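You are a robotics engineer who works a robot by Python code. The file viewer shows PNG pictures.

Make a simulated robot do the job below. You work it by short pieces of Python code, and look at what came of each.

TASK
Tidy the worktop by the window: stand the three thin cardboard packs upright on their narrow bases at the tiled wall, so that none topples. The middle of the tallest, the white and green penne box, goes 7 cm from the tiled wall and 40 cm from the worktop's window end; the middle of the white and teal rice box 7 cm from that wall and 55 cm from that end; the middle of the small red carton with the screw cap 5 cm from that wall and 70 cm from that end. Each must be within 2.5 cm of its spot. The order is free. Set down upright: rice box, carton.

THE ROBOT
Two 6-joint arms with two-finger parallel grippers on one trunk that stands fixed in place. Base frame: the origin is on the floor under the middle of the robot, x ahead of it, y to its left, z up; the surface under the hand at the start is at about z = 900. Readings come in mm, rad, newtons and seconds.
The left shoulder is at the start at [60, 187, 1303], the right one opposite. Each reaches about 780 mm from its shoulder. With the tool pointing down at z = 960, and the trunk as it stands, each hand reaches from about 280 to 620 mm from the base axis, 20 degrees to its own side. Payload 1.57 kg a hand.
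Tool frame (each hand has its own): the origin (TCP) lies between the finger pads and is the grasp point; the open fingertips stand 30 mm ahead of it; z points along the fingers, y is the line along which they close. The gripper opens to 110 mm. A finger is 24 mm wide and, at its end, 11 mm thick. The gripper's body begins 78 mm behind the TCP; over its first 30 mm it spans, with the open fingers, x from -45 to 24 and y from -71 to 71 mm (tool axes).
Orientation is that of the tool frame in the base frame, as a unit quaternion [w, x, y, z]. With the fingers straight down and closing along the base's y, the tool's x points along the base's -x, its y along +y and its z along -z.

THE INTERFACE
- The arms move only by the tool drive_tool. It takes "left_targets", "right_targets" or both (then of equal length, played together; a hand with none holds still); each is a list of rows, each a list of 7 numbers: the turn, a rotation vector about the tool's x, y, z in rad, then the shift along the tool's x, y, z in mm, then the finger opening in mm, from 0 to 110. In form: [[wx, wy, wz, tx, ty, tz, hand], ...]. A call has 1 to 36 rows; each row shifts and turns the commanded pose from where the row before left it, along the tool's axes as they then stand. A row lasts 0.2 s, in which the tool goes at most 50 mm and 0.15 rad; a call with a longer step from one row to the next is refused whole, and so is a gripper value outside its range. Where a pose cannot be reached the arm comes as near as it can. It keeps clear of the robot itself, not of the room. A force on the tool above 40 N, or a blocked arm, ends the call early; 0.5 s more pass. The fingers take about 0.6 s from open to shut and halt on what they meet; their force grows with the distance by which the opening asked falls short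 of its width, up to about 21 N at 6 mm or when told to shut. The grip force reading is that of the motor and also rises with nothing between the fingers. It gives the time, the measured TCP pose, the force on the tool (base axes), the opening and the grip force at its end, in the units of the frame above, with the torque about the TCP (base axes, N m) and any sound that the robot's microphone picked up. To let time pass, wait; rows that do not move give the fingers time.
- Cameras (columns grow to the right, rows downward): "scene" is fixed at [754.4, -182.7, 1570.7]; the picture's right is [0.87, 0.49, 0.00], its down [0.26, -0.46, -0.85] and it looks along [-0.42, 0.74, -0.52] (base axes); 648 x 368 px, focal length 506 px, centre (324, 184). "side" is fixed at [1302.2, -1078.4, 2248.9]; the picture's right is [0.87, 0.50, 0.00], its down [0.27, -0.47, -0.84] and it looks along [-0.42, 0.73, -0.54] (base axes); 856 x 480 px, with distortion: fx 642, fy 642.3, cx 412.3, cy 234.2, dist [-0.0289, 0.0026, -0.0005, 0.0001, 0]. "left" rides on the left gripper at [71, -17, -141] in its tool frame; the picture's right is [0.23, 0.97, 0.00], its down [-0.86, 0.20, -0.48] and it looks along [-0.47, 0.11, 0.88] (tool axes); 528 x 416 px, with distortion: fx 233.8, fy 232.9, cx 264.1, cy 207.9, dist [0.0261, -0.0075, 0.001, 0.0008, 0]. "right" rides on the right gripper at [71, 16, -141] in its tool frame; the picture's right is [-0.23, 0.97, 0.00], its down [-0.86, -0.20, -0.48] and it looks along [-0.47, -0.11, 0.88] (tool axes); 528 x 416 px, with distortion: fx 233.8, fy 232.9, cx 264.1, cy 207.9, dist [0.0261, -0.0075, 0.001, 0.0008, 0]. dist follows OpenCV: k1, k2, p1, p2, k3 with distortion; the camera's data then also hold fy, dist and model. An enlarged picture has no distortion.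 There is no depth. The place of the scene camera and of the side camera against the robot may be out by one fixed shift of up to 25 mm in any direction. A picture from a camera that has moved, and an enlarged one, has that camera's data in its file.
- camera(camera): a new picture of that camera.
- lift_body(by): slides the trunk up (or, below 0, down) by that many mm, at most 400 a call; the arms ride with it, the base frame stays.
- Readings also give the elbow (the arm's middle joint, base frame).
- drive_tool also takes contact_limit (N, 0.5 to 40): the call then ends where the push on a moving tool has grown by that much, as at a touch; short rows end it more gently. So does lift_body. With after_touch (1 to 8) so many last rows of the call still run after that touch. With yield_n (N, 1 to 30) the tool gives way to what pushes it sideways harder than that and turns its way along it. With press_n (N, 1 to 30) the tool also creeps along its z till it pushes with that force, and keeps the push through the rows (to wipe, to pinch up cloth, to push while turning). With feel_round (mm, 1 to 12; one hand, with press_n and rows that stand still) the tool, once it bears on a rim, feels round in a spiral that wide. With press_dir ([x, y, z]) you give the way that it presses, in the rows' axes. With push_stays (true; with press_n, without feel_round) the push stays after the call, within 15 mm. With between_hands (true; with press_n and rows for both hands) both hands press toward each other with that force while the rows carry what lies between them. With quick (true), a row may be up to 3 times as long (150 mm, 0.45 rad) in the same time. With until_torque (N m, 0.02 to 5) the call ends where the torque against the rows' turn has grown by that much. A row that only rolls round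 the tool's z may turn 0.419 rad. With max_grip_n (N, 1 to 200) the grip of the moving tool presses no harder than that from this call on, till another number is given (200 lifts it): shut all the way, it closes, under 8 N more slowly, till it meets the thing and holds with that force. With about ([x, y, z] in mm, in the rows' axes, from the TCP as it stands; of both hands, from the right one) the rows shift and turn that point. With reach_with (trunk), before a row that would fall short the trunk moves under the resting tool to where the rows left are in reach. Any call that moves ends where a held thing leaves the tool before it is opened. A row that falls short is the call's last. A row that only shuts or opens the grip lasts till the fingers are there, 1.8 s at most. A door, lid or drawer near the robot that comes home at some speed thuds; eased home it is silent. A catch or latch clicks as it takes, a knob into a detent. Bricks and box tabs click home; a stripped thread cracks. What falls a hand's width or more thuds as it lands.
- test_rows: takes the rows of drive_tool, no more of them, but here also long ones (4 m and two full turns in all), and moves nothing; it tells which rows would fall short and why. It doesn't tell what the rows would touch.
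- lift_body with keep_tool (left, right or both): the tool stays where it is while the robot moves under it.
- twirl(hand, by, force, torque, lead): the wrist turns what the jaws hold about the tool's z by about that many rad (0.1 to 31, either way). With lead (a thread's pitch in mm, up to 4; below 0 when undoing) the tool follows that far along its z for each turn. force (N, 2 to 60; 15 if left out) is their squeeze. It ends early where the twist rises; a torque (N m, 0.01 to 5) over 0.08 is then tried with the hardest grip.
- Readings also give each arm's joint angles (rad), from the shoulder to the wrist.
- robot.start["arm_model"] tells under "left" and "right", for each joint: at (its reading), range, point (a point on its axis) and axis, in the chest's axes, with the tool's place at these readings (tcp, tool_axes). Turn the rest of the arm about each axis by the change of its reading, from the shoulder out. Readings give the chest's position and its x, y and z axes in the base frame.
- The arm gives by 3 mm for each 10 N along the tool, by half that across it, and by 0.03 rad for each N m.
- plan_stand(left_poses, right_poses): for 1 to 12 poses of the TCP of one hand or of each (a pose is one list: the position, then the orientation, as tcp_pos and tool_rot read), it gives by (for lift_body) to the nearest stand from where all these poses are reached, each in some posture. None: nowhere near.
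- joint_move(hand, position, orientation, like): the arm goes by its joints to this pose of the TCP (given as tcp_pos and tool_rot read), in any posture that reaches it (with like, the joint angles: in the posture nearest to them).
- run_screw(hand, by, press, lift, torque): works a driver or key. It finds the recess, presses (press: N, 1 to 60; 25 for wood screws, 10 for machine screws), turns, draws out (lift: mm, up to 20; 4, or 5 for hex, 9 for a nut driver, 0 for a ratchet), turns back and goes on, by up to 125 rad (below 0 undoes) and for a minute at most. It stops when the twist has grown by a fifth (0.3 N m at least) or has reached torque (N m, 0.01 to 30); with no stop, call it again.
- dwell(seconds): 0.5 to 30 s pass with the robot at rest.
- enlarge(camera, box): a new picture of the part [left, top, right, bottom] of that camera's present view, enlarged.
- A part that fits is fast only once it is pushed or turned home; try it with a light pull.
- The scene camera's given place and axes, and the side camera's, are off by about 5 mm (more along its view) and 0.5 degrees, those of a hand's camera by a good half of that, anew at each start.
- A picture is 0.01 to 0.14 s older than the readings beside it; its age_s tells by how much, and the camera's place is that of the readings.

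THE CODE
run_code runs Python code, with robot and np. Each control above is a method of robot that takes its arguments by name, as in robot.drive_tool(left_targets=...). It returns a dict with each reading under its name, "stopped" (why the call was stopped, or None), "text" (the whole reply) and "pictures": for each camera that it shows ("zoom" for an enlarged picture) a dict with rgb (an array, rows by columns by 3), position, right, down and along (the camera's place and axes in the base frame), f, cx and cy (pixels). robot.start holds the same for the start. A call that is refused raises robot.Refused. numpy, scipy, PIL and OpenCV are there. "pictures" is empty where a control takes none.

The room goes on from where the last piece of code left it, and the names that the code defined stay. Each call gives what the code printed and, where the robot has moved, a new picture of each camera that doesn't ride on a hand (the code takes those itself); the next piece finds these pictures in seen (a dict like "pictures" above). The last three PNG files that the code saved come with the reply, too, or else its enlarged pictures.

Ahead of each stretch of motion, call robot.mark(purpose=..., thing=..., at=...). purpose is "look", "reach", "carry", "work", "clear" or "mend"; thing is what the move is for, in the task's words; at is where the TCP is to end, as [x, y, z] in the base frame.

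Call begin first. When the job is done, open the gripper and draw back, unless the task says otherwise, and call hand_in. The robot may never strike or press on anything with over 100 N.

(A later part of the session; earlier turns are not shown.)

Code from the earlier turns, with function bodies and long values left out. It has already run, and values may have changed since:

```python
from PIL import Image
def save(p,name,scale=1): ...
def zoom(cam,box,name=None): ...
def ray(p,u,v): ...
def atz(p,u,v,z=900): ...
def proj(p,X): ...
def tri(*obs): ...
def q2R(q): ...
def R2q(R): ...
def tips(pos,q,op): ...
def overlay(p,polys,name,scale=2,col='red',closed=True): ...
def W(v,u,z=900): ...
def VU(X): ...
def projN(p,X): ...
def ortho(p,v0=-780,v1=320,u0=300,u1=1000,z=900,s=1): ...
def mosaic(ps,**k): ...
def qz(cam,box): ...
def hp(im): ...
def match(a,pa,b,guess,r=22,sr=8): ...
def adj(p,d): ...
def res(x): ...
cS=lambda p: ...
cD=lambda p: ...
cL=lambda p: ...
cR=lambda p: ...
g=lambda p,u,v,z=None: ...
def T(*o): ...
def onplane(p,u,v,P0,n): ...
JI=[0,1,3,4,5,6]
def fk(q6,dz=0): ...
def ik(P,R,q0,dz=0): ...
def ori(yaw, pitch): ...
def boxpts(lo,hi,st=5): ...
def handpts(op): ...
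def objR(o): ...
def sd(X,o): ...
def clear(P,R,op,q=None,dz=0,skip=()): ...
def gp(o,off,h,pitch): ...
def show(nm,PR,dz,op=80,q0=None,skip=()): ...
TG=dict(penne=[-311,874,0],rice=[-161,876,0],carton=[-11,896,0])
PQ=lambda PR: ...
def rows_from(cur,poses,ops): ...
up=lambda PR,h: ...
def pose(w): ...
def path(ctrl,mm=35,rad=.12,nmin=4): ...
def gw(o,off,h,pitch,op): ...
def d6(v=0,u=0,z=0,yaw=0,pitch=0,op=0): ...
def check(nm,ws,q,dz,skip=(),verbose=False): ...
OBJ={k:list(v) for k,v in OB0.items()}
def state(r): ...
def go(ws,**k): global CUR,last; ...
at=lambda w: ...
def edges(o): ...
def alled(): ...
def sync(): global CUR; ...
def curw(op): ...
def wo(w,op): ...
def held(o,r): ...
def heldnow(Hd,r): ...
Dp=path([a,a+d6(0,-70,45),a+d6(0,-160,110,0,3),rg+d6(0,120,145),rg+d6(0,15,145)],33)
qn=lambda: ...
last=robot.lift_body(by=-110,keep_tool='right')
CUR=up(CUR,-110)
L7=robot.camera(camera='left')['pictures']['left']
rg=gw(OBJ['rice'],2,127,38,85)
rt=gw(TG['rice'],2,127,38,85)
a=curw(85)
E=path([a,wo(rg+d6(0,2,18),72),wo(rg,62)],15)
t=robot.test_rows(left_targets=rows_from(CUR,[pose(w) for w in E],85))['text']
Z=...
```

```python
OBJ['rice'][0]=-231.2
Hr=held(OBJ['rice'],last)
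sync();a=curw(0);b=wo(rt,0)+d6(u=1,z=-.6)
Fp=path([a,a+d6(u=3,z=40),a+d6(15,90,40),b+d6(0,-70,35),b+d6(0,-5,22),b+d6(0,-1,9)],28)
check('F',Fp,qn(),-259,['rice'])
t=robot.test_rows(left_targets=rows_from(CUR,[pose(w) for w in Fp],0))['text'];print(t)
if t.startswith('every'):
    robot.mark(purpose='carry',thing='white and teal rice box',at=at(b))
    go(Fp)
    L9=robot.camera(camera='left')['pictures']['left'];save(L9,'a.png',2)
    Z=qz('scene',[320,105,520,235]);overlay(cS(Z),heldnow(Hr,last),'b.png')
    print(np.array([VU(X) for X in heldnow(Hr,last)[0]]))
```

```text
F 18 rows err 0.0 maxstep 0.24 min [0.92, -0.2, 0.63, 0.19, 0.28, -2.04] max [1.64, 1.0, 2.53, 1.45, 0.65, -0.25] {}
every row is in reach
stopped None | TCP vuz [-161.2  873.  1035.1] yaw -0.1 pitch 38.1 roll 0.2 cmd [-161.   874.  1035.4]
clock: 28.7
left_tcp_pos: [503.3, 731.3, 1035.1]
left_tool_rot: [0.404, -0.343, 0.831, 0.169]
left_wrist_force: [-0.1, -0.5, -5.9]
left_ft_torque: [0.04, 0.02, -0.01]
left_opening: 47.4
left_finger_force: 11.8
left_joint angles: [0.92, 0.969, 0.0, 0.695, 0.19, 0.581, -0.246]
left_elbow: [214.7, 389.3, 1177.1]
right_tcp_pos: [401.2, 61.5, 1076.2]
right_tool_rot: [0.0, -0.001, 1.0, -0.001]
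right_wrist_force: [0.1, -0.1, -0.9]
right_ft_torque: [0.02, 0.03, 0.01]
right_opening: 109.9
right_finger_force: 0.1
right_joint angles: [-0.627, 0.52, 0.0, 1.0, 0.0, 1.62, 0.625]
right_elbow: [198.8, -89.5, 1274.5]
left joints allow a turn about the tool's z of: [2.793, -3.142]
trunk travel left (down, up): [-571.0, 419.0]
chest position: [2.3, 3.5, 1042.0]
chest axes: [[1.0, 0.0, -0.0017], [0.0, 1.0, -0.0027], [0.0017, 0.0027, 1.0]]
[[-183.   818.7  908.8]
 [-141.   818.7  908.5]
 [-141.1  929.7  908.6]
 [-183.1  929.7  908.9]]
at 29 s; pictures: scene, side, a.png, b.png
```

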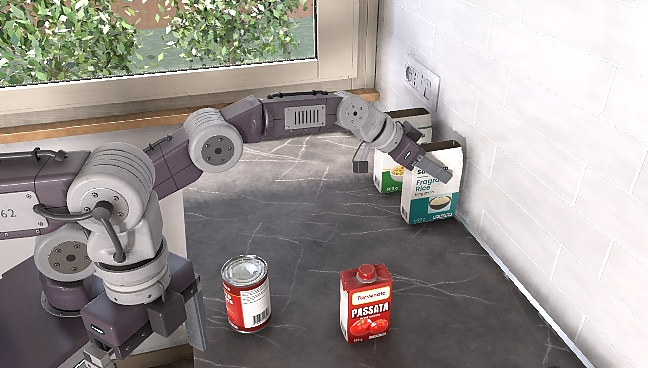

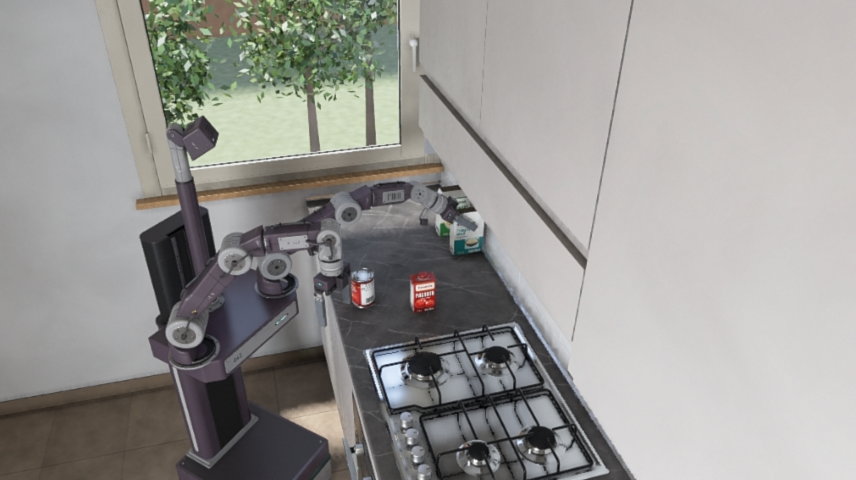

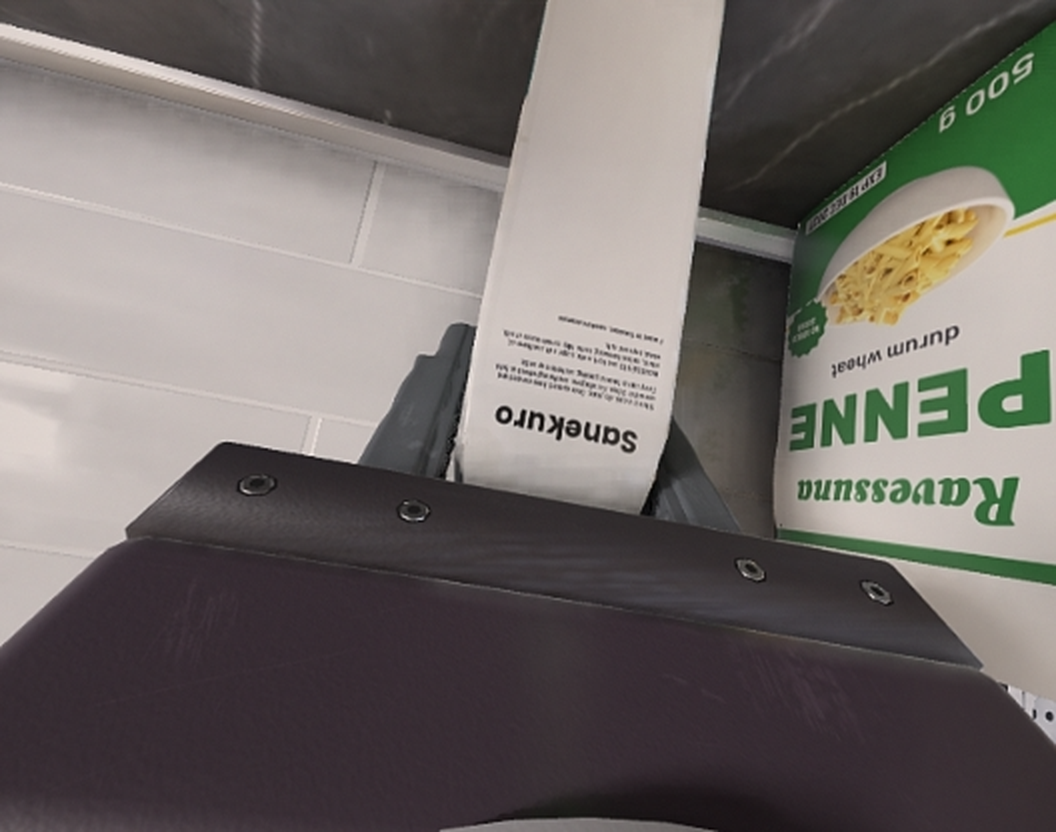

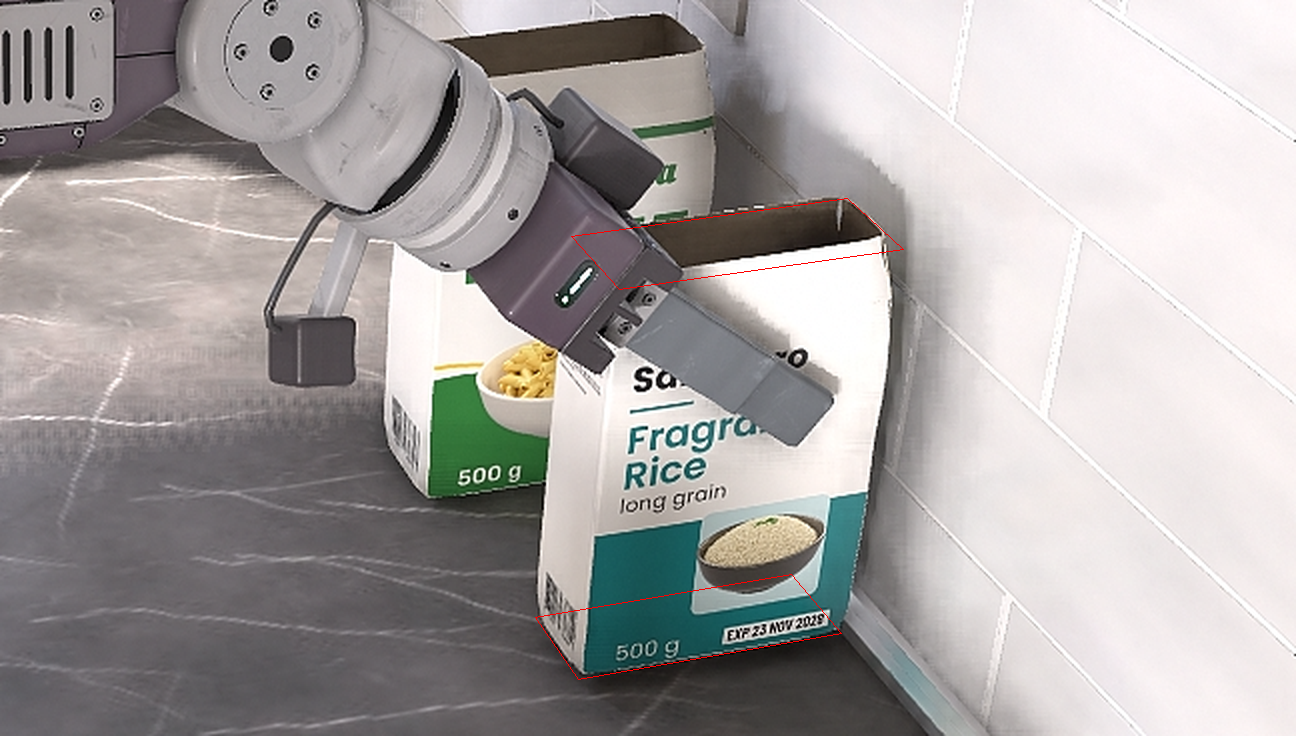

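```python
sync();a=curw(0)
go([a+d6(.3,min(1.5,.5*(i+1)),-z) for i,z in enumerate([3,6,8,9.5,10.8,12,13])],contact_limit=4.5)
Z=qz('scene',[320,105,520,235]);overlay(cS(Z),heldnow(Hr,last),'b.png')
print(np.array([VU(X) for X in heldnow(Hr,last)[0]]))
```

```text
stopped stopped in row 7 (left hand): the force on the tool changed by as much as was asked; the commanded pose now lies on the row's line, as far along as the tool got | TCP vuz [-159.6  874.6 1025.8] yaw -0.0 pitch 38.1 roll 0.1 cmd [-160.9  874.5 1022.1]
clock: 30.7
left_tcp_pos: [505.6, 731.3, 1025.8]
left_tool_rot: [0.404, -0.343, 0.831, 0.168]
left_wrist_force: [-0.1, -0.1, -5.0]
left_ft_torque: [-0.04, 0.03, 0.0]
left_opening: 47.4
left_finger_force: 12.3
left_joint angles: [0.92, 0.983, 0.0, 0.703, 0.197, 0.56, -0.255]
left_elbow: [215.0, 390.1, 1172.9]
right_tcp_pos: [401.3, 61.5, 1076.0]
right_tool_rot: [0.0, -0.001, 1.0, -0.002]
right_wrist_force: [-0.4, -1.0, -0.8]
right_ft_torque: [0.03, -0.01, 0.0]
right_opening: 109.9
right_finger_force: 0.0
right_joint angles: [-0.627, 0.522, 0.0, 0.998, 0.0, 1.621, 0.625]
right_elbow: [201.1, -87.5, 1275.1]
left joints allow a turn about the tool's z of: [2.618, -3.142]
trunk travel left (down, up): [-571.0, 419.0]
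chest position: [2.2, 3.4, 1042.0]
chest axes: [[1.0, 0.0, -0.0016], [0.0, 1.0, -0.0026], [0.0016, 0.0026, 1.0]]
stopped in row 7 (left hand): the force on the tool changed by as much as was asked; the commanded pose now lies on the row's line, as far along as the tool got
[[-181.2  820.2  899.5]
 [-139.2  820.2  899.3]
 [-139.3  931.2  899.3]
 [-181.3  931.2  899.5]]
at 31 s; pictures: scene, side, b.png
```

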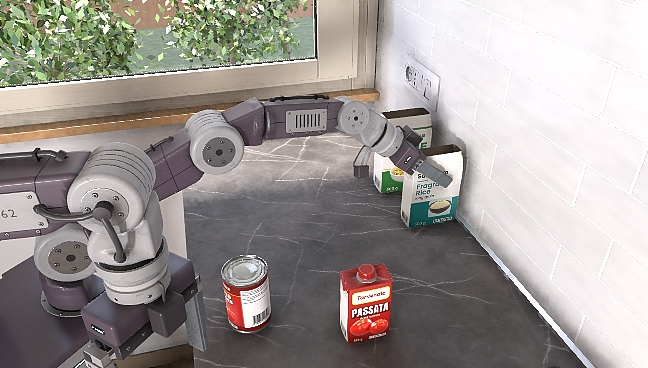

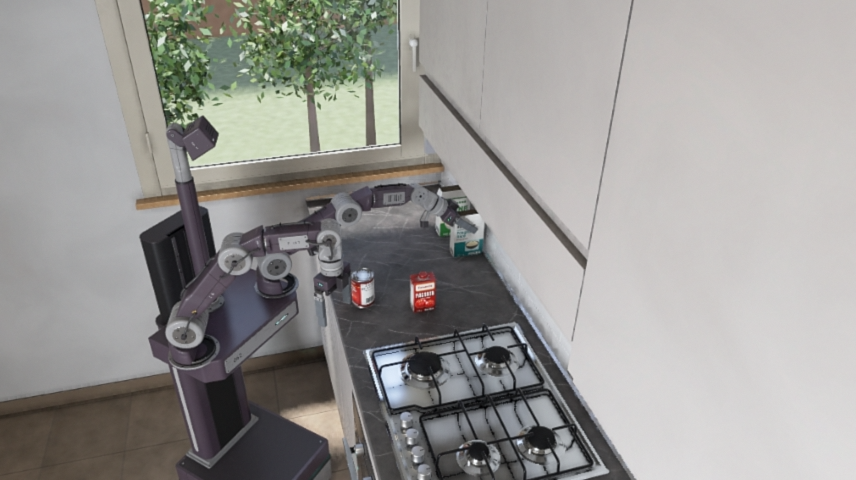

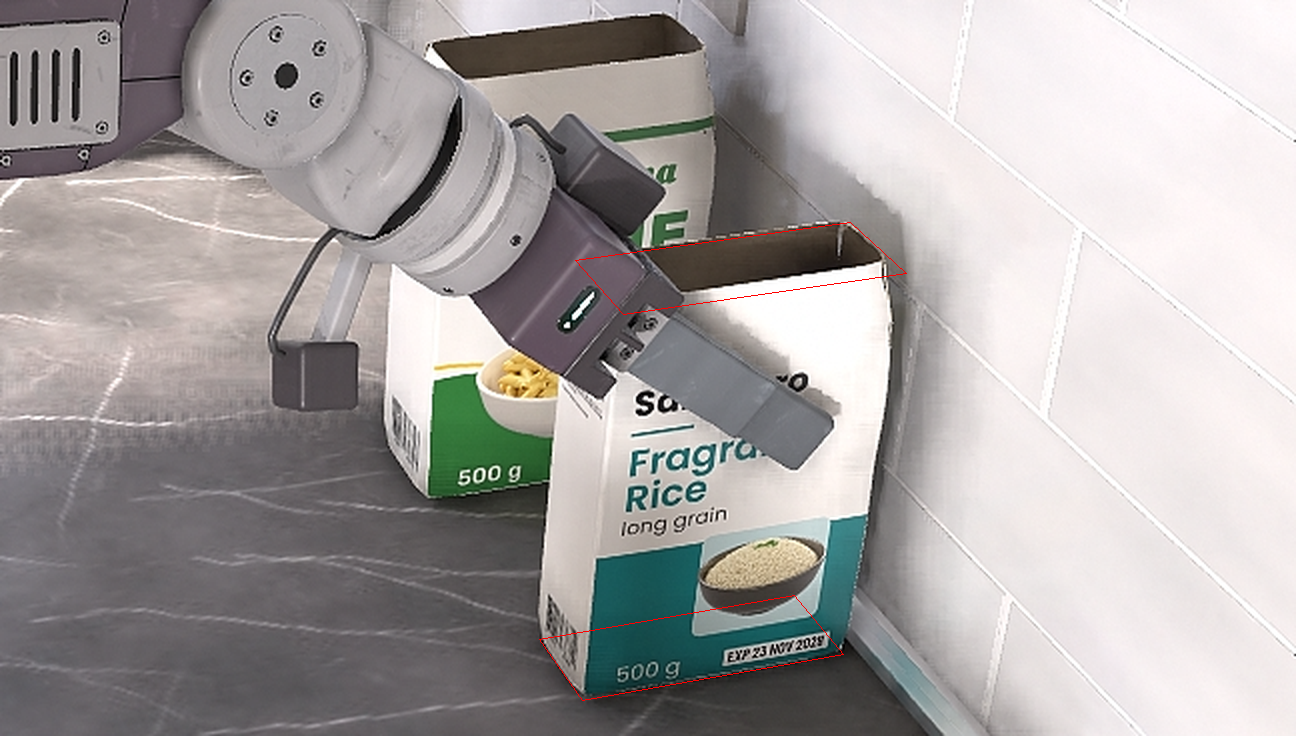

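```python
sync();a=curw(0)
robot.mark(purpose='clear',thing='white and teal rice box',at=at(a+d6(z=-1.4)))
go([a+d6(z=-1.4),a+d6(z=-1.4,op=85)])
OBJ['rice'][:4]=[-160.2,875.7,0,48]
Z=qz('scene',[320,105,520,235]);overlay(cS(Z),edges(OBJ['rice'][:3]+[42,111,170]),'b.png')
sync();a=curw(85)
cg=gw(OBJ['carton'],5,84,33,85);ct=gw(TG['carton'],5,84,33,85)
G=path([a,a+d6(0,-60,45),a+d6(0,-150,75,0,2),cg+d6(-120,20,125,0,5),cg+d6(0,-15,115),cg+d6(0,-15,65)],33)
q=check('G',G,qn(),-259,verbose=True)
print(robot.test_rows(left_targets=rows_from(CUR,[pose(w) for w in list(G)+[cg]],85))['text'])
print([VU(p) for p in fk(ik(*pose(cg),q,-259)[0],-259)[2]],VU(last['right_tcp_pos']),VU(last['right_elbow']))
```

```text
stopped None | TCP vuz [-159.9  875.  1024.9] yaw -0.2 pitch 38.1 roll 0.2 cmd [-159.6  874.6 1024.4]
clock: 32.3
left_tcp_pos: [505.7, 731.8, 1024.9]
left_tool_rot: [0.404, -0.344, 0.831, 0.169]
left_wrist_force: [-0.1, 0.2, 0.4]
left_ft_torque: [-0.01, 0.04, 0.0]
left_opening: 84.6
left_finger_force: 0.0
left_joint angles: [0.92, 0.993, 0.0, 0.689, 0.195, 0.565, -0.251]
left_elbow: [215.4, 393.3, 1171.9]
right_tcp_pos: [401.0, 61.2, 1076.2]
right_tool_rot: [0.0, -0.001, 1.0, -0.001]
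right_wrist_force: [-0.2, 0.5, 0.4]
right_ft_torque: [0.01, 0.05, -0.01]
right_opening: 109.9
right_finger_force: 0.1
right_joint angles: [-0.627, 0.524, 0.0, 0.998, 0.0, 1.621, 0.627]
right_elbow: [201.1, -87.5, 1275.1]
left joints allow a turn about the tool's z of: [2.618, -3.142]
trunk travel left (down, up): [-571.0, 419.0]
chest position: [0.8, 1.3, 1043.7]
chest axes: [[1.0, 0.0, -0.0012], [0.0, 1.0, -0.002], [0.0012, 0.002, 1.0]]
   [-159.9  869.9 1028.7    0.    38.    85. ] [0.92, 0.97, 0.73, 0.21, 0.55, -0.27] 0.0 {'rice': ('body', 13)}
   [-159.8  854.3 1039.7    0.    38.    85. ] [0.93, 0.87, 0.89, 0.24, 0.49, -0.3] 0.0 {'rice': ('fing', 18)}
   [-159.3  827.3 1056.6    0.    38.2   85. ] [0.93, 0.72, 1.09, 0.28, 0.44, -0.35] 0.0 {'rice': ('fing', 18)}
   [-157.3  799.1 1071.3    0.    38.5   85. ] [0.94, 0.6, 1.26, 0.31, 0.41, -0.38] 0.0 {'rice': ('fing', 16)}
   [-151.8  770.1 1083.2    0.    38.8   85. ] [0.94, 0.48, 1.41, 0.32, 0.38, -0.39] 0.0 {'rice': ('fing', 22)}
   [-140.1  741.8 1092.     0.    39.1   85. ] [0.92, 0.37, 1.55, 0.3, 0.36, -0.36] 0.0 {'rice': ('fing', 49)}
   [-121.   717.2 1098.     0.    39.2   85. ] [0.87, 0.27, 1.67, 0.21, 0.33, -0.26] 0.0 {}
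   [ -96.7  696.9 1101.9    0.    39.    85. ] [0.81, 0.19, 1.76, 0.06, 0.3, -0.07] 0.0 {}
   [ -69.8  680.  1104.1    0.    38.6   85. ] [0.72, 0.13, 1.84, -0.18, 0.28, 0.21] 0.0 {}
   [ -41.4  665.6 1105.1    0.    38.    85. ] [0.62, 0.09, 1.9, -0.47, 0.28, 0.55] 0.0 {}
   [ -12.1  653.  1105.1    0.    37.2   85. ] [0.52, 0.07, 1.94, -0.74, 0.31, 0.88] 0.0 {'carton': ('fing', 58)}
   [  17.6  641.5 1104.1    0.    36.3   85. ] [0.41, 0.06, 1.96, -0.96, 0.37, 1.16] 0.0 {'carton': ('fing', 43)}
   [  47.5  630.9 1100.9    0.    35.3   85. ] [0.29, 0.07, 1.98, -1.13, 0.44, 1.39] 0.0 {'carton': ('fing', 39)}
   [  76.6  621.2 1092.6    0.    34.2   85. ] [0.19, 0.1, 1.99, -1.26, 0.51, 1.59] 0.0 {'carton': ('fing', 31)}
   [ 100.2  613.9 1073.3    0.    33.3   85. ] [0.11, 0.15, 2.02, -1.41, 0.56, 1.8] 0.0 {'carton': ('fing', 19)}
   [ 106.2  612.1 1055.4    0.    33.    85. ] [0.09, 0.19, 2.05, -1.52, 0.57, 1.94] 0.0 {'carton': ('fing', 21)}
   [ 106.5  612.  1049.     0.    33.    85. ] [0.08, 0.2, 2.06, -1.56, 0.57, 1.99] 0.0 {'carton': ('fing', 21)}
G 17 rows err 0.0 maxstep 0.34 min [0.08, 0.06, 0.69, -1.56, 0.28, -0.39] max [0.94, 0.99, 2.06, 0.32, 0.57, 1.99] {'rice': ('body', 13), 'carton': ('fing', 19)}
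every row is in reach
[array([-89.7, 175.4, 944. ]), array([ -89.7,  175.5, 1044. ]), array([  -4.3,  283.3, 1296.5]), array([  42.4,  342.3, 1252.5]), array([ 106.5,  423.2, 1116.4]), array([ 106.5,  481.9, 1078.2])] [ 240.3  326.8 1076.2] [ 204.1   80.3 1275.1]
at 32 s; pictures: scene, side, b.png
```

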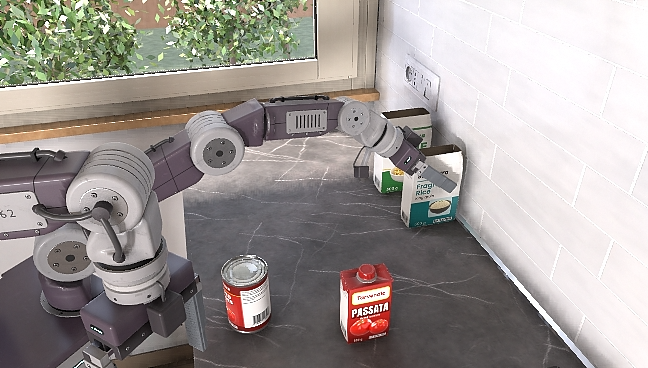

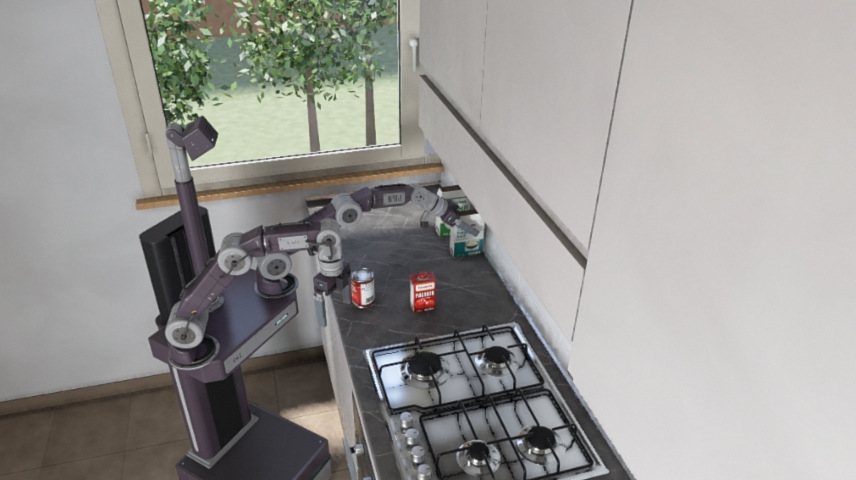

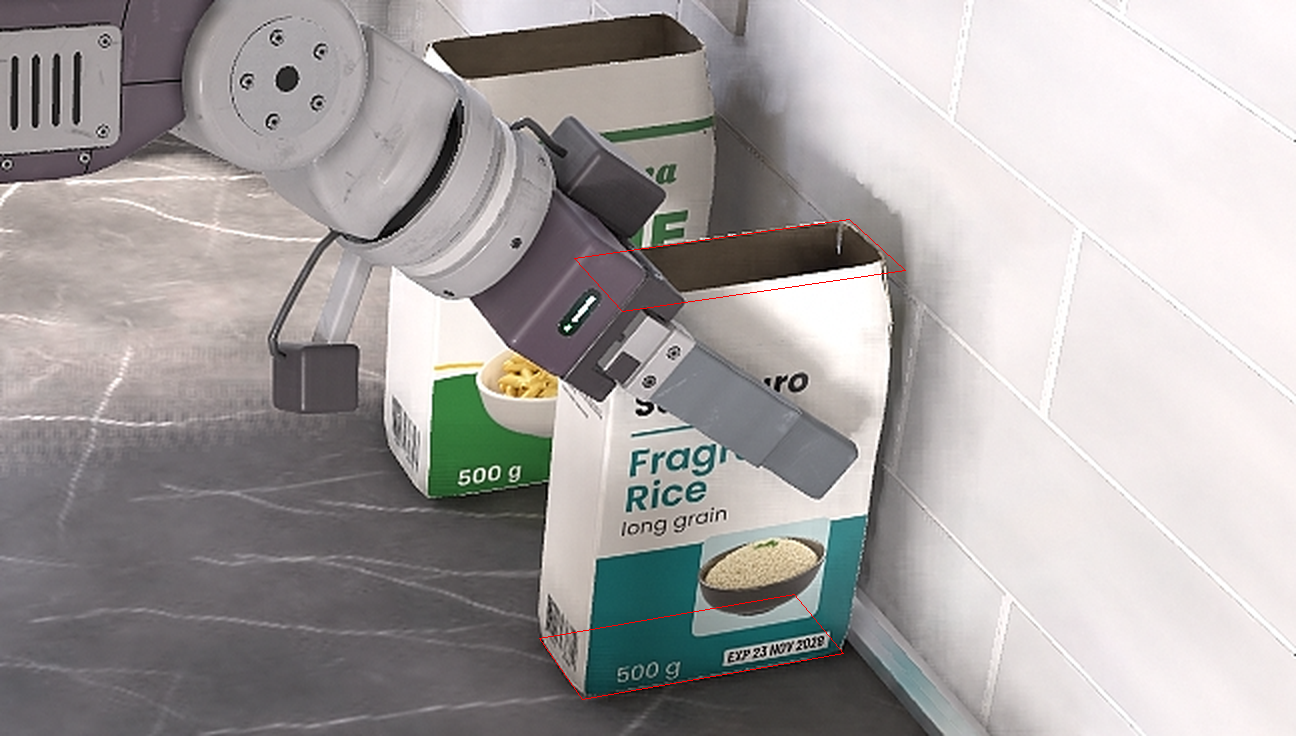

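```python
G=path([a,a+d6(0,-60,45),a+d6(0,-155,75,0,2),cg+d6(-120,20,125,0,5),cg+d6(0,-15,125),cg+d6(0,-10,75),cg+d6(0,-3,30,op=-8),wo(cg,66)],31)
q=check('G',G,qn(),-259)
t=robot.test_rows(left_targets=rows_from(CUR,[pose(w) for w in G],85))['text'];print(t)
ok=all(min([b for _,b in clear(*pose(w),w[5]).values()]+[99])>=11 for w in G)
print(ok)
if t.startswith('every') and ok:
    robot.mark(purpose='reach',thing='small red carton with the screw cap',at=at(cg))
    go(G)
    L10=robot.camera(camera='left')['pictures']['left'];overlay(cL(L10),edges(OBJ['carton'][:5]+[121])[1:]+edges(OBJ['carton'][:5]+[60])[1:]+edges(OBJ['rice'][:3]+[42,111,170])+edges(OBJ['penne'][:3]+[50,117,190]),'a.png')
    Z=qz('scene',[190,190,440,355]);overlay(cS(Z),edges(OBJ['carton'][:5]+[121]),'b.png')
```

```text
G 21 rows err 0.0 maxstep 0.31 min [0.09, 0.05, 0.69, -1.93, 0.28, -0.4] max [0.94, 0.99, 2.11, 0.32, 0.59, 2.4] {'rice': ('body', 13), 'carton': ('fing', 12), 'can': ('body', 32)}
every row is in reach
True
stopped None | TCP vuz [105.5 626.5 983. ] yaw -0.3 pitch 33.1 roll 0.2 cmd [106.5 627.  984. ]
clock: 36.8
left_tcp_pos: [517.6, 368.4, 983.0]
left_tool_rot: [0.439, -0.337, 0.812, 0.184]
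left_wrist_force: [0.7, -0.3, 0.9]
left_ft_torque: [-0.01, -0.02, 0.01]
left_opening: 65.6
left_finger_force: 0.0
left_joint angles: [0.11, 0.38, 0.0, 2.114, -1.92, 0.595, 2.398]
left_elbow: [195.1, 201.7, 1295.2]
right_tcp_pos: [400.8, 61.0, 1076.2]
right_tool_rot: [0.0, -0.001, 1.0, -0.001]
right_wrist_force: [-0.8, 0.9, 0.5]
right_ft_torque: [0.01, -0.01, -0.01]
right_opening: 109.9
right_finger_force: 0.0
right_joint angles: [-0.63, 0.525, 0.0, 0.993, -0.002, 1.623, 0.628]
right_elbow: [199.2, -86.0, 1273.7]
left joints allow a turn about the tool's z of: [5.411, -0.524]
trunk travel left (down, up): [-571.0, 419.0]
chest position: [2.2, 1.2, 1042.8]
chest axes: [[1.0, 0.0, -0.0013], [0.0, 1.0, -0.0009], [0.0013, 0.0009, 1.0]]
at 37 s; pictures: scene, side, a.png, b.png
```

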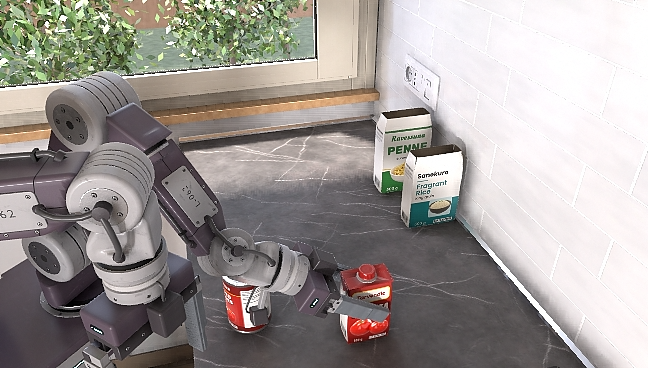

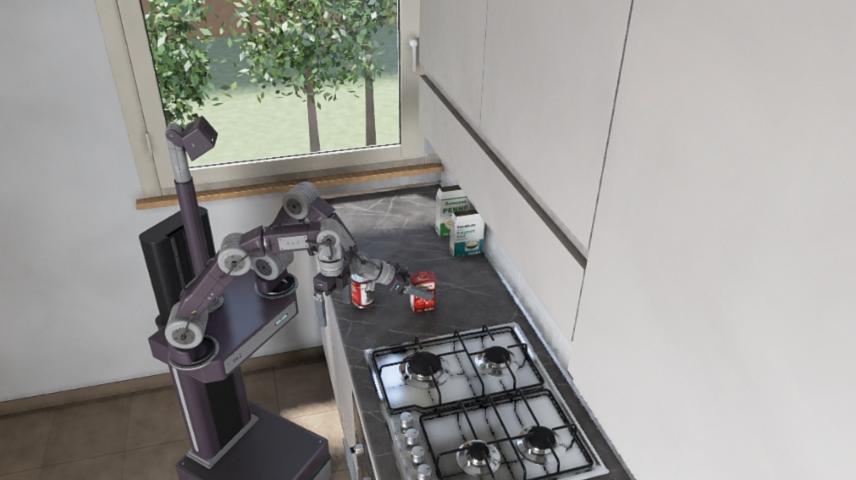

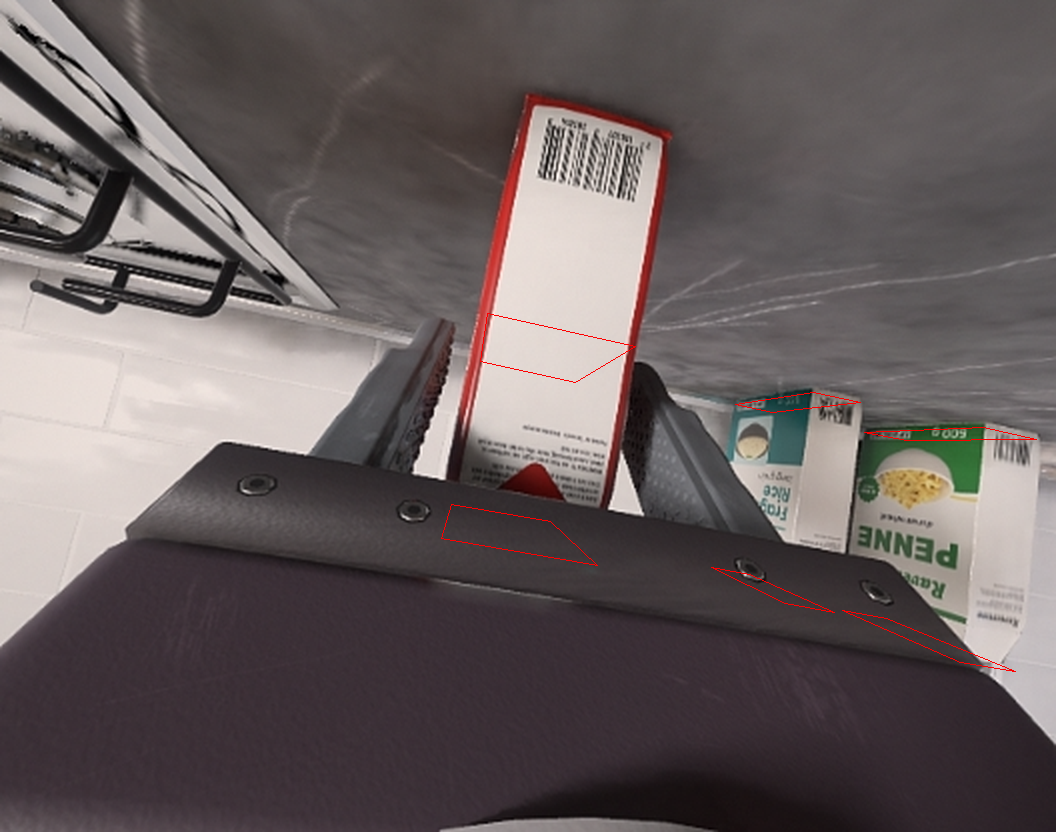

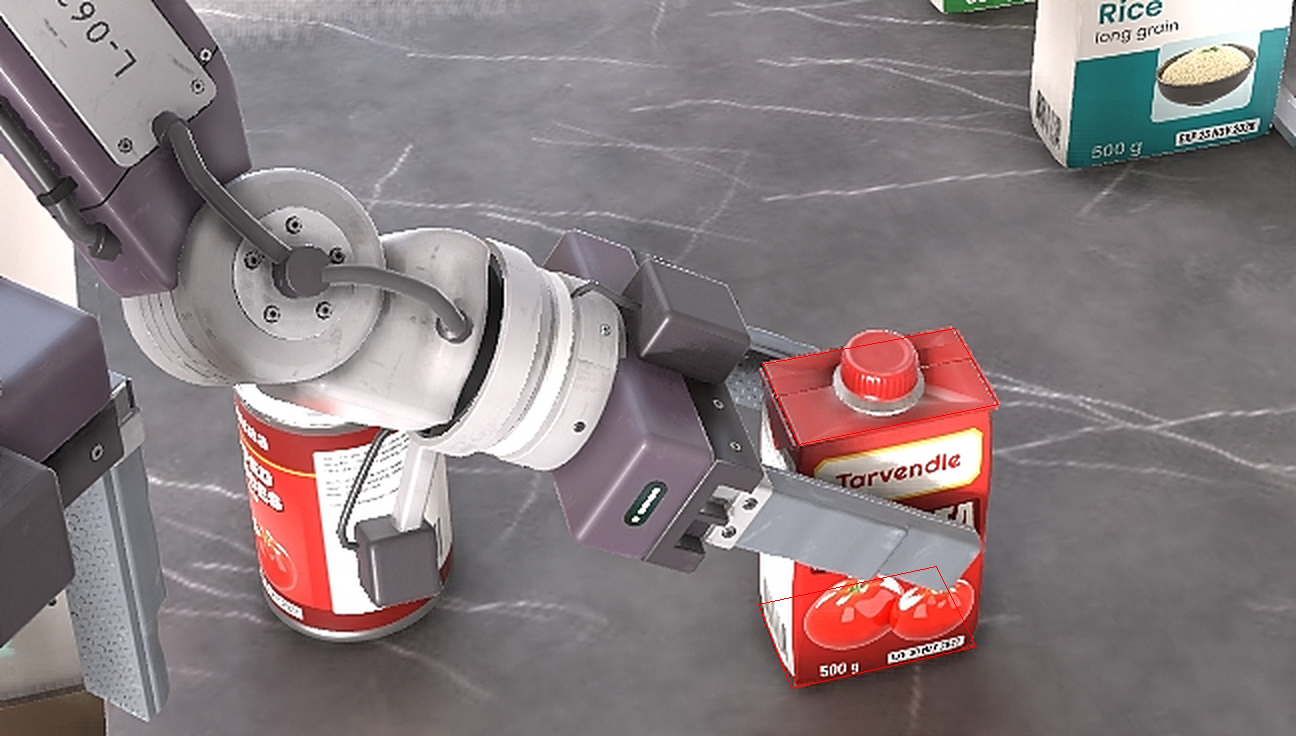

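```python
sync();a=curw(0)
go([a],max_grip_n=15)
L11=robot.camera(camera='left')['pictures']['left']
if 36<last['left_opening']<54 and last['left_finger_force']>9:
    OBJ['carton'][0]=VU(last['left_tcp_pos'])[0]
    Hc=held(OBJ['carton'][:5]+[121],last)
    sync();a=curw(0);b=wo(ct,0);b[2]=a[2]
    I=path([a,a+d6(u=5,z=45),a+d6(-25,75,48),b+d6(0,-70,40),b+d6(0,-5,24),b+d6(0,-1,9)],25)
    check('I',I,qn(),-259,['carton'])
    t=robot.test_rows(left_targets=rows_from(CUR,[pose(w) for w in I],0))['text'];print(t)
    if t.startswith('every'):
        robot.mark(purpose='carry',thing='small red carton with the screw cap',at=at(b))
        go(I)
        L12=robot.camera(camera='left')['pictures']['left'];Image.fromarray(np.hstack([L11['rgb'],L12['rgb']])).save('a.png')
        Z=qz('scene',[360,160,560,290]);overlay(cS(Z),heldnow(Hc,last),'b.png')
        print(np.array([VU(X) for X in heldnow(Hc,last)[0]]))
```

```text
stopped None | TCP vuz [105.7 627.1 981.4] yaw 0.0 pitch 33.2 roll 0.2 cmd [105.5 626.5 983. ]
clock: 39.2
left_tcp_pos: [518.2, 368.7, 981.4]
left_tool_rot: [0.439, -0.335, 0.814, 0.183]
left_wrist_force: [-1.3, -0.9, -0.7]
left_mean force: [-0.15, -0.4, 0.05]
left_ft_torque: [-0.02, 0.01, -0.02]
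left_opening: 46.7
left_finger_force: 12.8
left_joint angles: [0.117, 0.38, 0.0, 2.115, -1.934, 0.588, 2.402]
left_elbow: [195.1, 201.7, 1295.2]
right_tcp_pos: [401.0, 61.1, 1076.2]
right_tool_rot: [0.0, -0.001, 1.0, -0.001]
right_wrist_force: [-0.2, -0.9, 0.4]
right_mean force: [0.17, -0.08, -0.05]
right_ft_torque: [-0.01, 0.02, 0.0]
right_opening: 109.9
right_finger_force: 0.0
right_joint angles: [-0.63, 0.525, 0.0, 0.993, 0.0, 1.623, 0.628]
right_elbow: [199.2, -86.0, 1273.7]
left joints allow a turn about the tool's z of: [5.411, -0.524]
trunk travel left (down, up): [-571.0, 419.0]
chest position: [2.4, 1.4, 1042.7]
chest axes: [[1.0, 0.0, -0.0015], [0.0, 1.0, -0.001], [0.0015, 0.001, 1.0]]
I 16 rows err 0.0 maxstep 0.3 min [0.12, 0.33, 0.77, -1.93, 0.2, 0.45] max [0.63, 1.06, 2.12, -0.39, 0.59, 2.4] {'can': ('body', 34)}
every row is in reach
stopped None | TCP vuz [-10.1 889.9 993.5] yaw 0.2 pitch 33.2 roll 0.1 cmd [-11.  890.  990.4]
clock: 43.6
left_tcp_pos: [622.1, 636.4, 993.5]
left_tool_rot: [0.44, -0.334, 0.814, 0.182]
left_wrist_force: [-0.6, 0.0, -4.9]
left_ft_torque: [0.01, 0.02, 0.0]
left_opening: 46.7
left_finger_force: 12.6
left_joint angles: [0.63, 1.028, 0.0, 0.81, -0.396, 0.335, 0.457]
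left_elbow: [271.2, 342.3, 1161.0]
right_tcp_pos: [401.3, 61.4, 1076.2]
right_tool_rot: [0.0, -0.001, 1.0, -0.001]
right_wrist_force: [0.5, -0.1, -0.1]
right_ft_torque: [0.0, 0.01, 0.0]
right_opening: 109.9
right_finger_force: 0.1
right_joint angles: [-0.628, 0.52, 0.0, 1.002, 0.0, 1.62, 0.627]
right_elbow: [198.6, -87.4, 1275.3]
left joints allow a turn about the tool's z of: [3.491, -2.443]
trunk travel left (down, up): [-571.0, 419.0]
chest position: [2.2, 1.3, 1043.4]
chest axes: [[1.0, 0.0, -0.0022], [0.0, 1.0, -0.0023], [0.0022, 0.0023, 1.0]]
[[-31.1 858.4 912. ]
 [ 10.9 858.3 912.1]
 [ 11.1 931.3 912.2]
 [-30.9 931.4 912.1]]
at 44 s; pictures: scene, side, a.png, b.png
```

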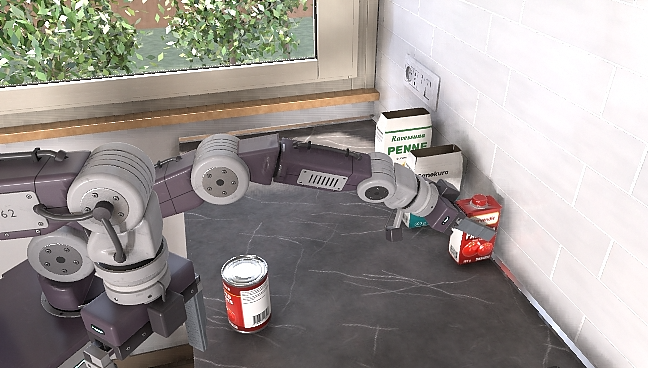

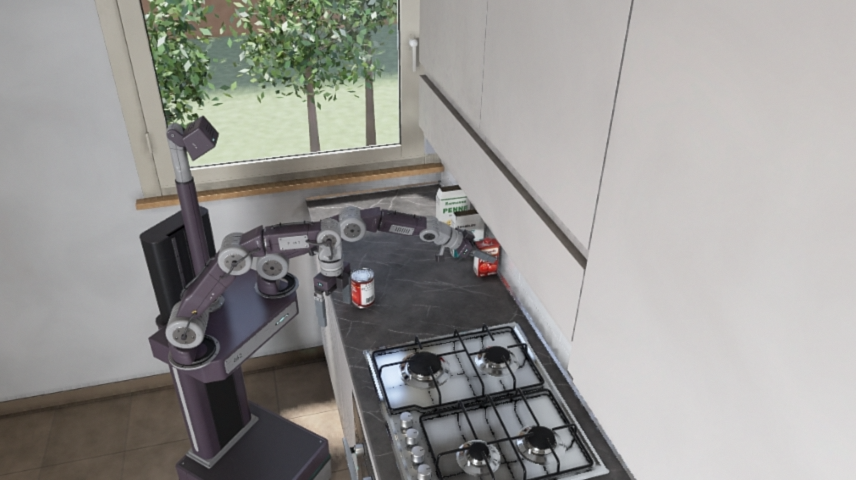

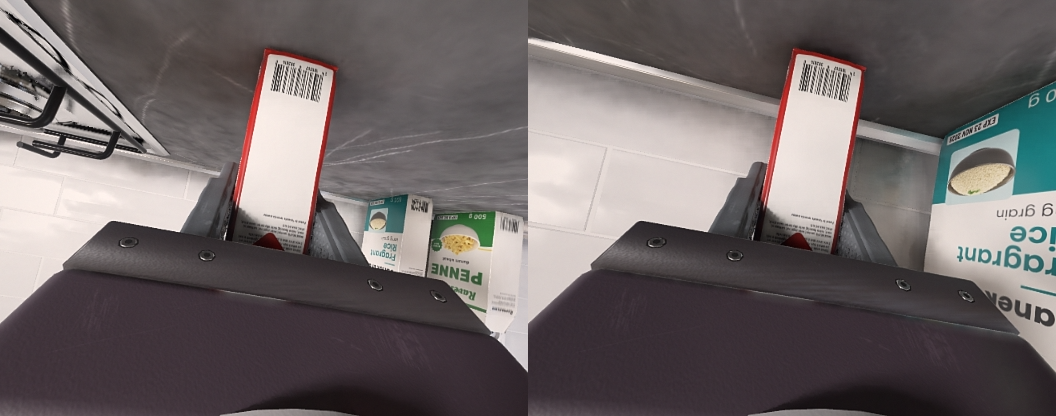

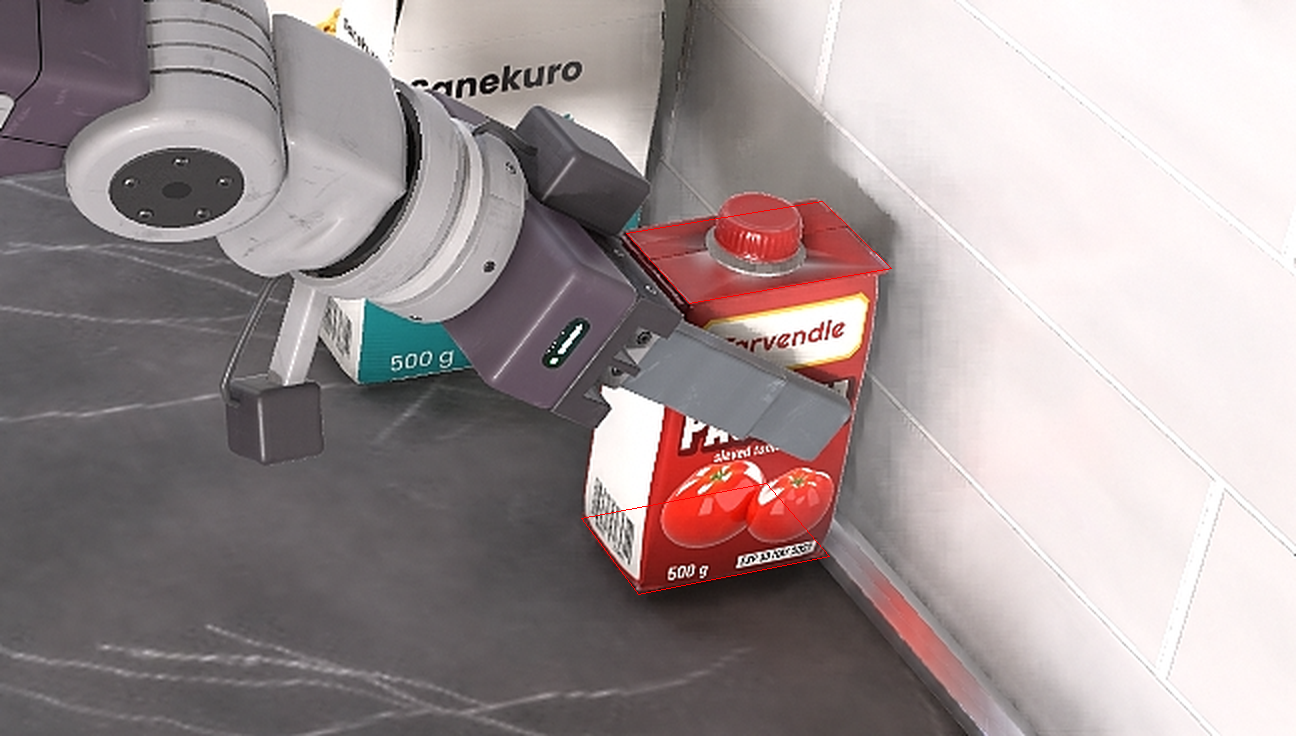

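```python
sync();a=curw(0)
go([a+d6(-.5,min(1,.5*(i+1)),-z) for i,z in enumerate([3.5,7.5,10,11.5,12.8,14,15])],contact_limit=4.5)
Z=qz('scene',[360,160,560,290]);overlay(cS(Z),heldnow(Hc,last),'b.png')
print(np.array([VU(X) for X in heldnow(Hc,last)[0]]))
```

```text
stopped stopped in row 7 (left hand): the force on the tool changed by as much as was asked; the commanded pose now lies on the row's line, as far along as the tool got | TCP vuz [ -9.1 889.9 981.8] yaw 0.2 pitch 33.0 roll 0.1 cmd [-10.6 890.9 978.5]
clock: 45.5
left_tcp_pos: [622.8, 635.7, 981.8]
left_tool_rot: [0.441, -0.334, 0.813, 0.182]
left_wrist_force: [-1.0, 0.1, -3.6]
left_ft_torque: [-0.01, 0.06, 0.01]
left_opening: 46.7
left_finger_force: 12.8
left_joint angles: [0.63, 1.051, 0.0, 0.81, -0.428, 0.316, 0.489]
left_elbow: [270.9, 342.8, 1157.0]
right_tcp_pos: [401.2, 61.5, 1076.1]
right_tool_rot: [0.0, -0.001, 1.0, -0.001]
right_wrist_force: [-0.1, 0.1, 0.5]
right_ft_torque: [0.01, 0.02, 0.01]
right_opening: 109.9
right_finger_force: 0.0
right_joint angles: [-0.628, 0.522, 0.0, 1.0, 0.0, 1.621, 0.627]
right_elbow: [200.3, -87.2, 1274.7]
left joints allow a turn about the tool's z of: [3.491, -2.443]
trunk travel left (down, up): [-571.0, 419.0]
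chest position: [1.9, 1.2, 1043.4]
chest axes: [[1.0, 0.0001, -0.002], [-0.0001, 1.0, -0.0022], [0.002, 0.0022, 1.0]]
stopped in row 7 (left hand): the force on the tool changed by as much as was asked; the commanded pose now lies on the row's line, as far along as the tool got
[[-30.  858.6 900.2]
 [ 12.  858.5 900.3]
 [ 12.2 931.5 900.6]
 [-29.8 931.6 900.5]]
at 45 s; pictures: scene, side, b.png
```

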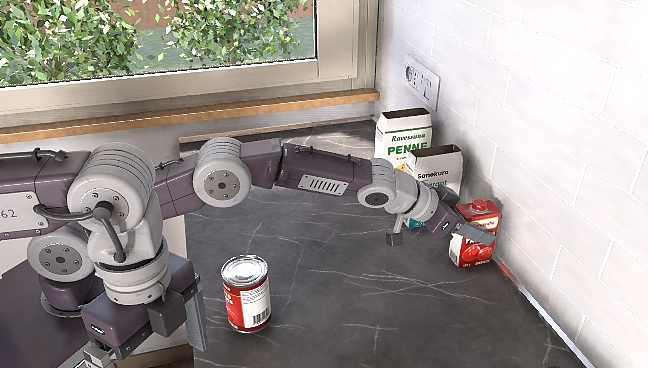

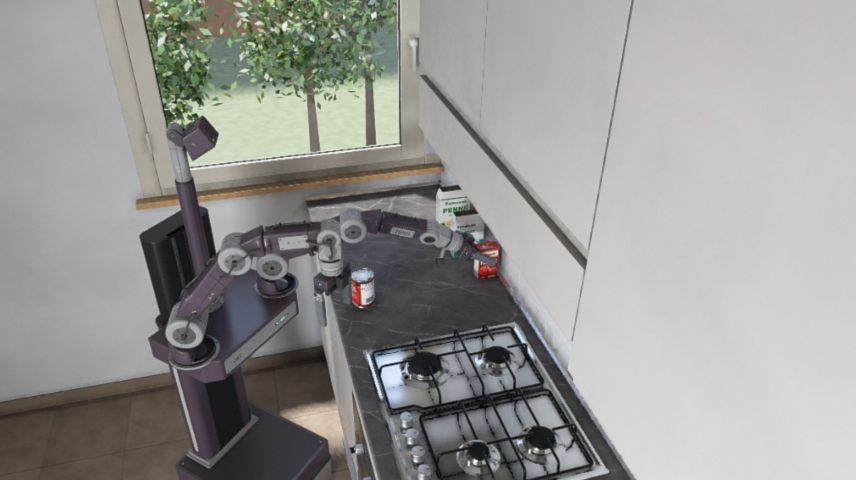

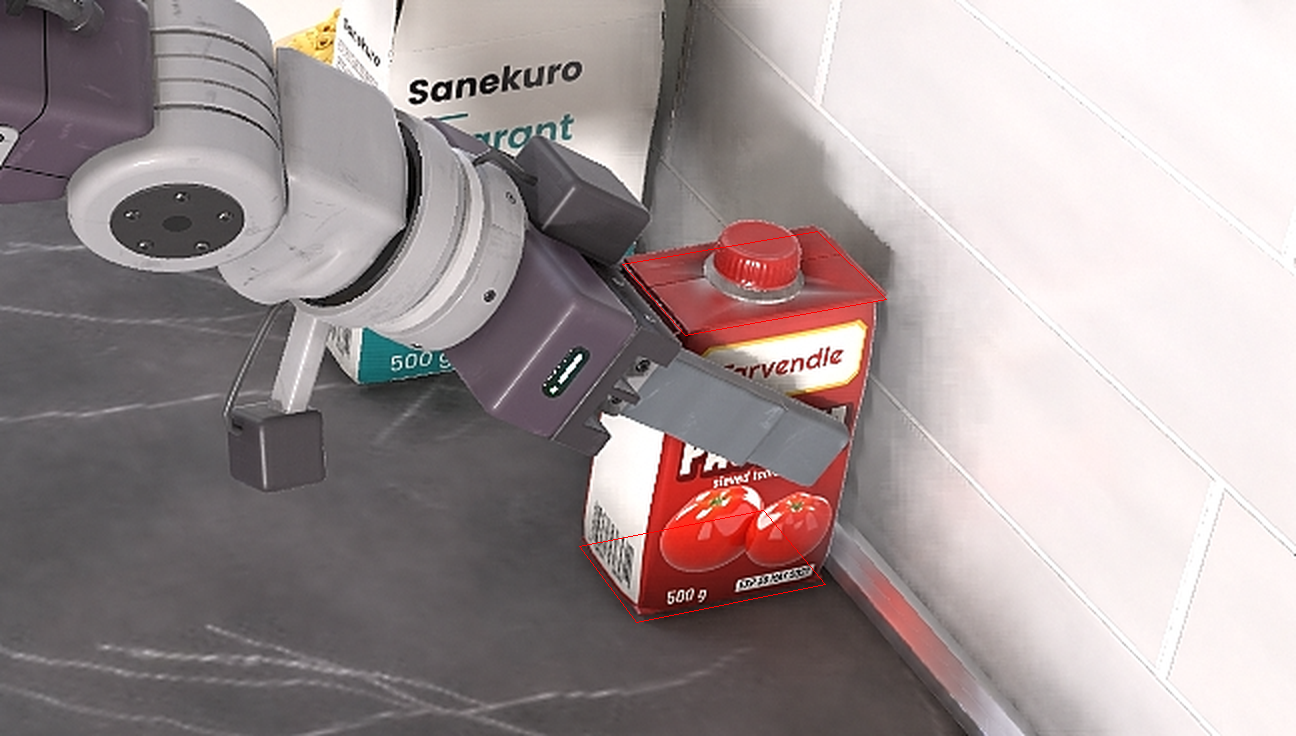

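```python
sync();a=curw(0)+d6(z=-1);OBJ['carton'][:4]=[-9,895,0,47]
o=wo(a,85)
Jp=path([o,o+d6(0,-60,45),o+d6(0,-190,150)],33)
check('J',Jp,qn(),-259)
ws=[a,o]+list(Jp)
t=robot.test_rows(left_targets=rows_from(CUR,[pose(w) for w in ws],85))['text'];print(t)
if t.startswith('every'):
    robot.mark(purpose='clear',thing='small red carton with the screw cap',at=at(Jp[-1]))
    go(ws)
    Ed=edges(OBJ['carton'][:3]+[42,73,121])+edges(OBJ['rice'][:3]+[42,111,170])+edges(OBJ['penne'][:3]+[50,117,190])
    Lf=robot.camera(camera='left')['pictures']['left'];overlay(cL(Lf),Ed,'a.png')
    Zf=qz('scene',[340,100,540,280]);overlay(cS(Zf),Ed,'b.png')
    Zdf=qz('side',[335,175,525,315]);overlay(cD(Zdf),Ed,'c.png')
```

```text
J 10 rows err 0.0 maxstep 0.19 min [0.54, 0.18, 0.81, -0.88, 0.21, 0.49] max [0.63, 1.05, 1.75, -0.43, 0.32, 0.98] {'carton': ('fing', 19)}
every row is in reach
stopped None | TCP vuz [  -9.8  700.  1129.7] yaw 0.1 pitch 33.2 roll 0.1 cmd [  -9.1  699.9 1130.8]
clock: 49.2
left_tcp_pos: [488.1, 501.9, 1129.7]
left_tool_rot: [0.439, -0.335, 0.813, 0.182]
left_wrist_force: [-0.3, 0.1, 0.2]
left_ft_torque: [-0.01, 0.0, 0.03]
left_opening: 84.5
left_finger_force: 0.0
left_joint angles: [0.541, 0.173, 0.0, 1.751, -0.719, 0.311, 0.826]
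left_elbow: [130.6, 231.5, 1321.1]
right_tcp_pos: [400.8, 61.1, 1076.1]
right_tool_rot: [0.0, -0.002, 1.0, -0.001]
right_wrist_force: [-0.6, 1.7, 0.4]
right_ft_torque: [0.01, -0.03, -0.03]
right_opening: 109.9
right_finger_force: 0.0
right_joint angles: [-0.628, 0.527, 0.0, 0.993, 0.0, 1.623, 0.627]
right_elbow: [200.2, -85.6, 1276.0]
left joints allow a turn about the tool's z of: [3.84, -2.094]
trunk travel left (down, up): [-571.0, 419.0]
chest position: [1.6, 0.9, 1043.5]
chest axes: [[1.0, 0.0, -0.0009], [0.0, 1.0, -0.0012], [0.0009, 0.0012, 1.0]]
at 49 s; pictures: scene, side, a.png, b.png, c.png
```

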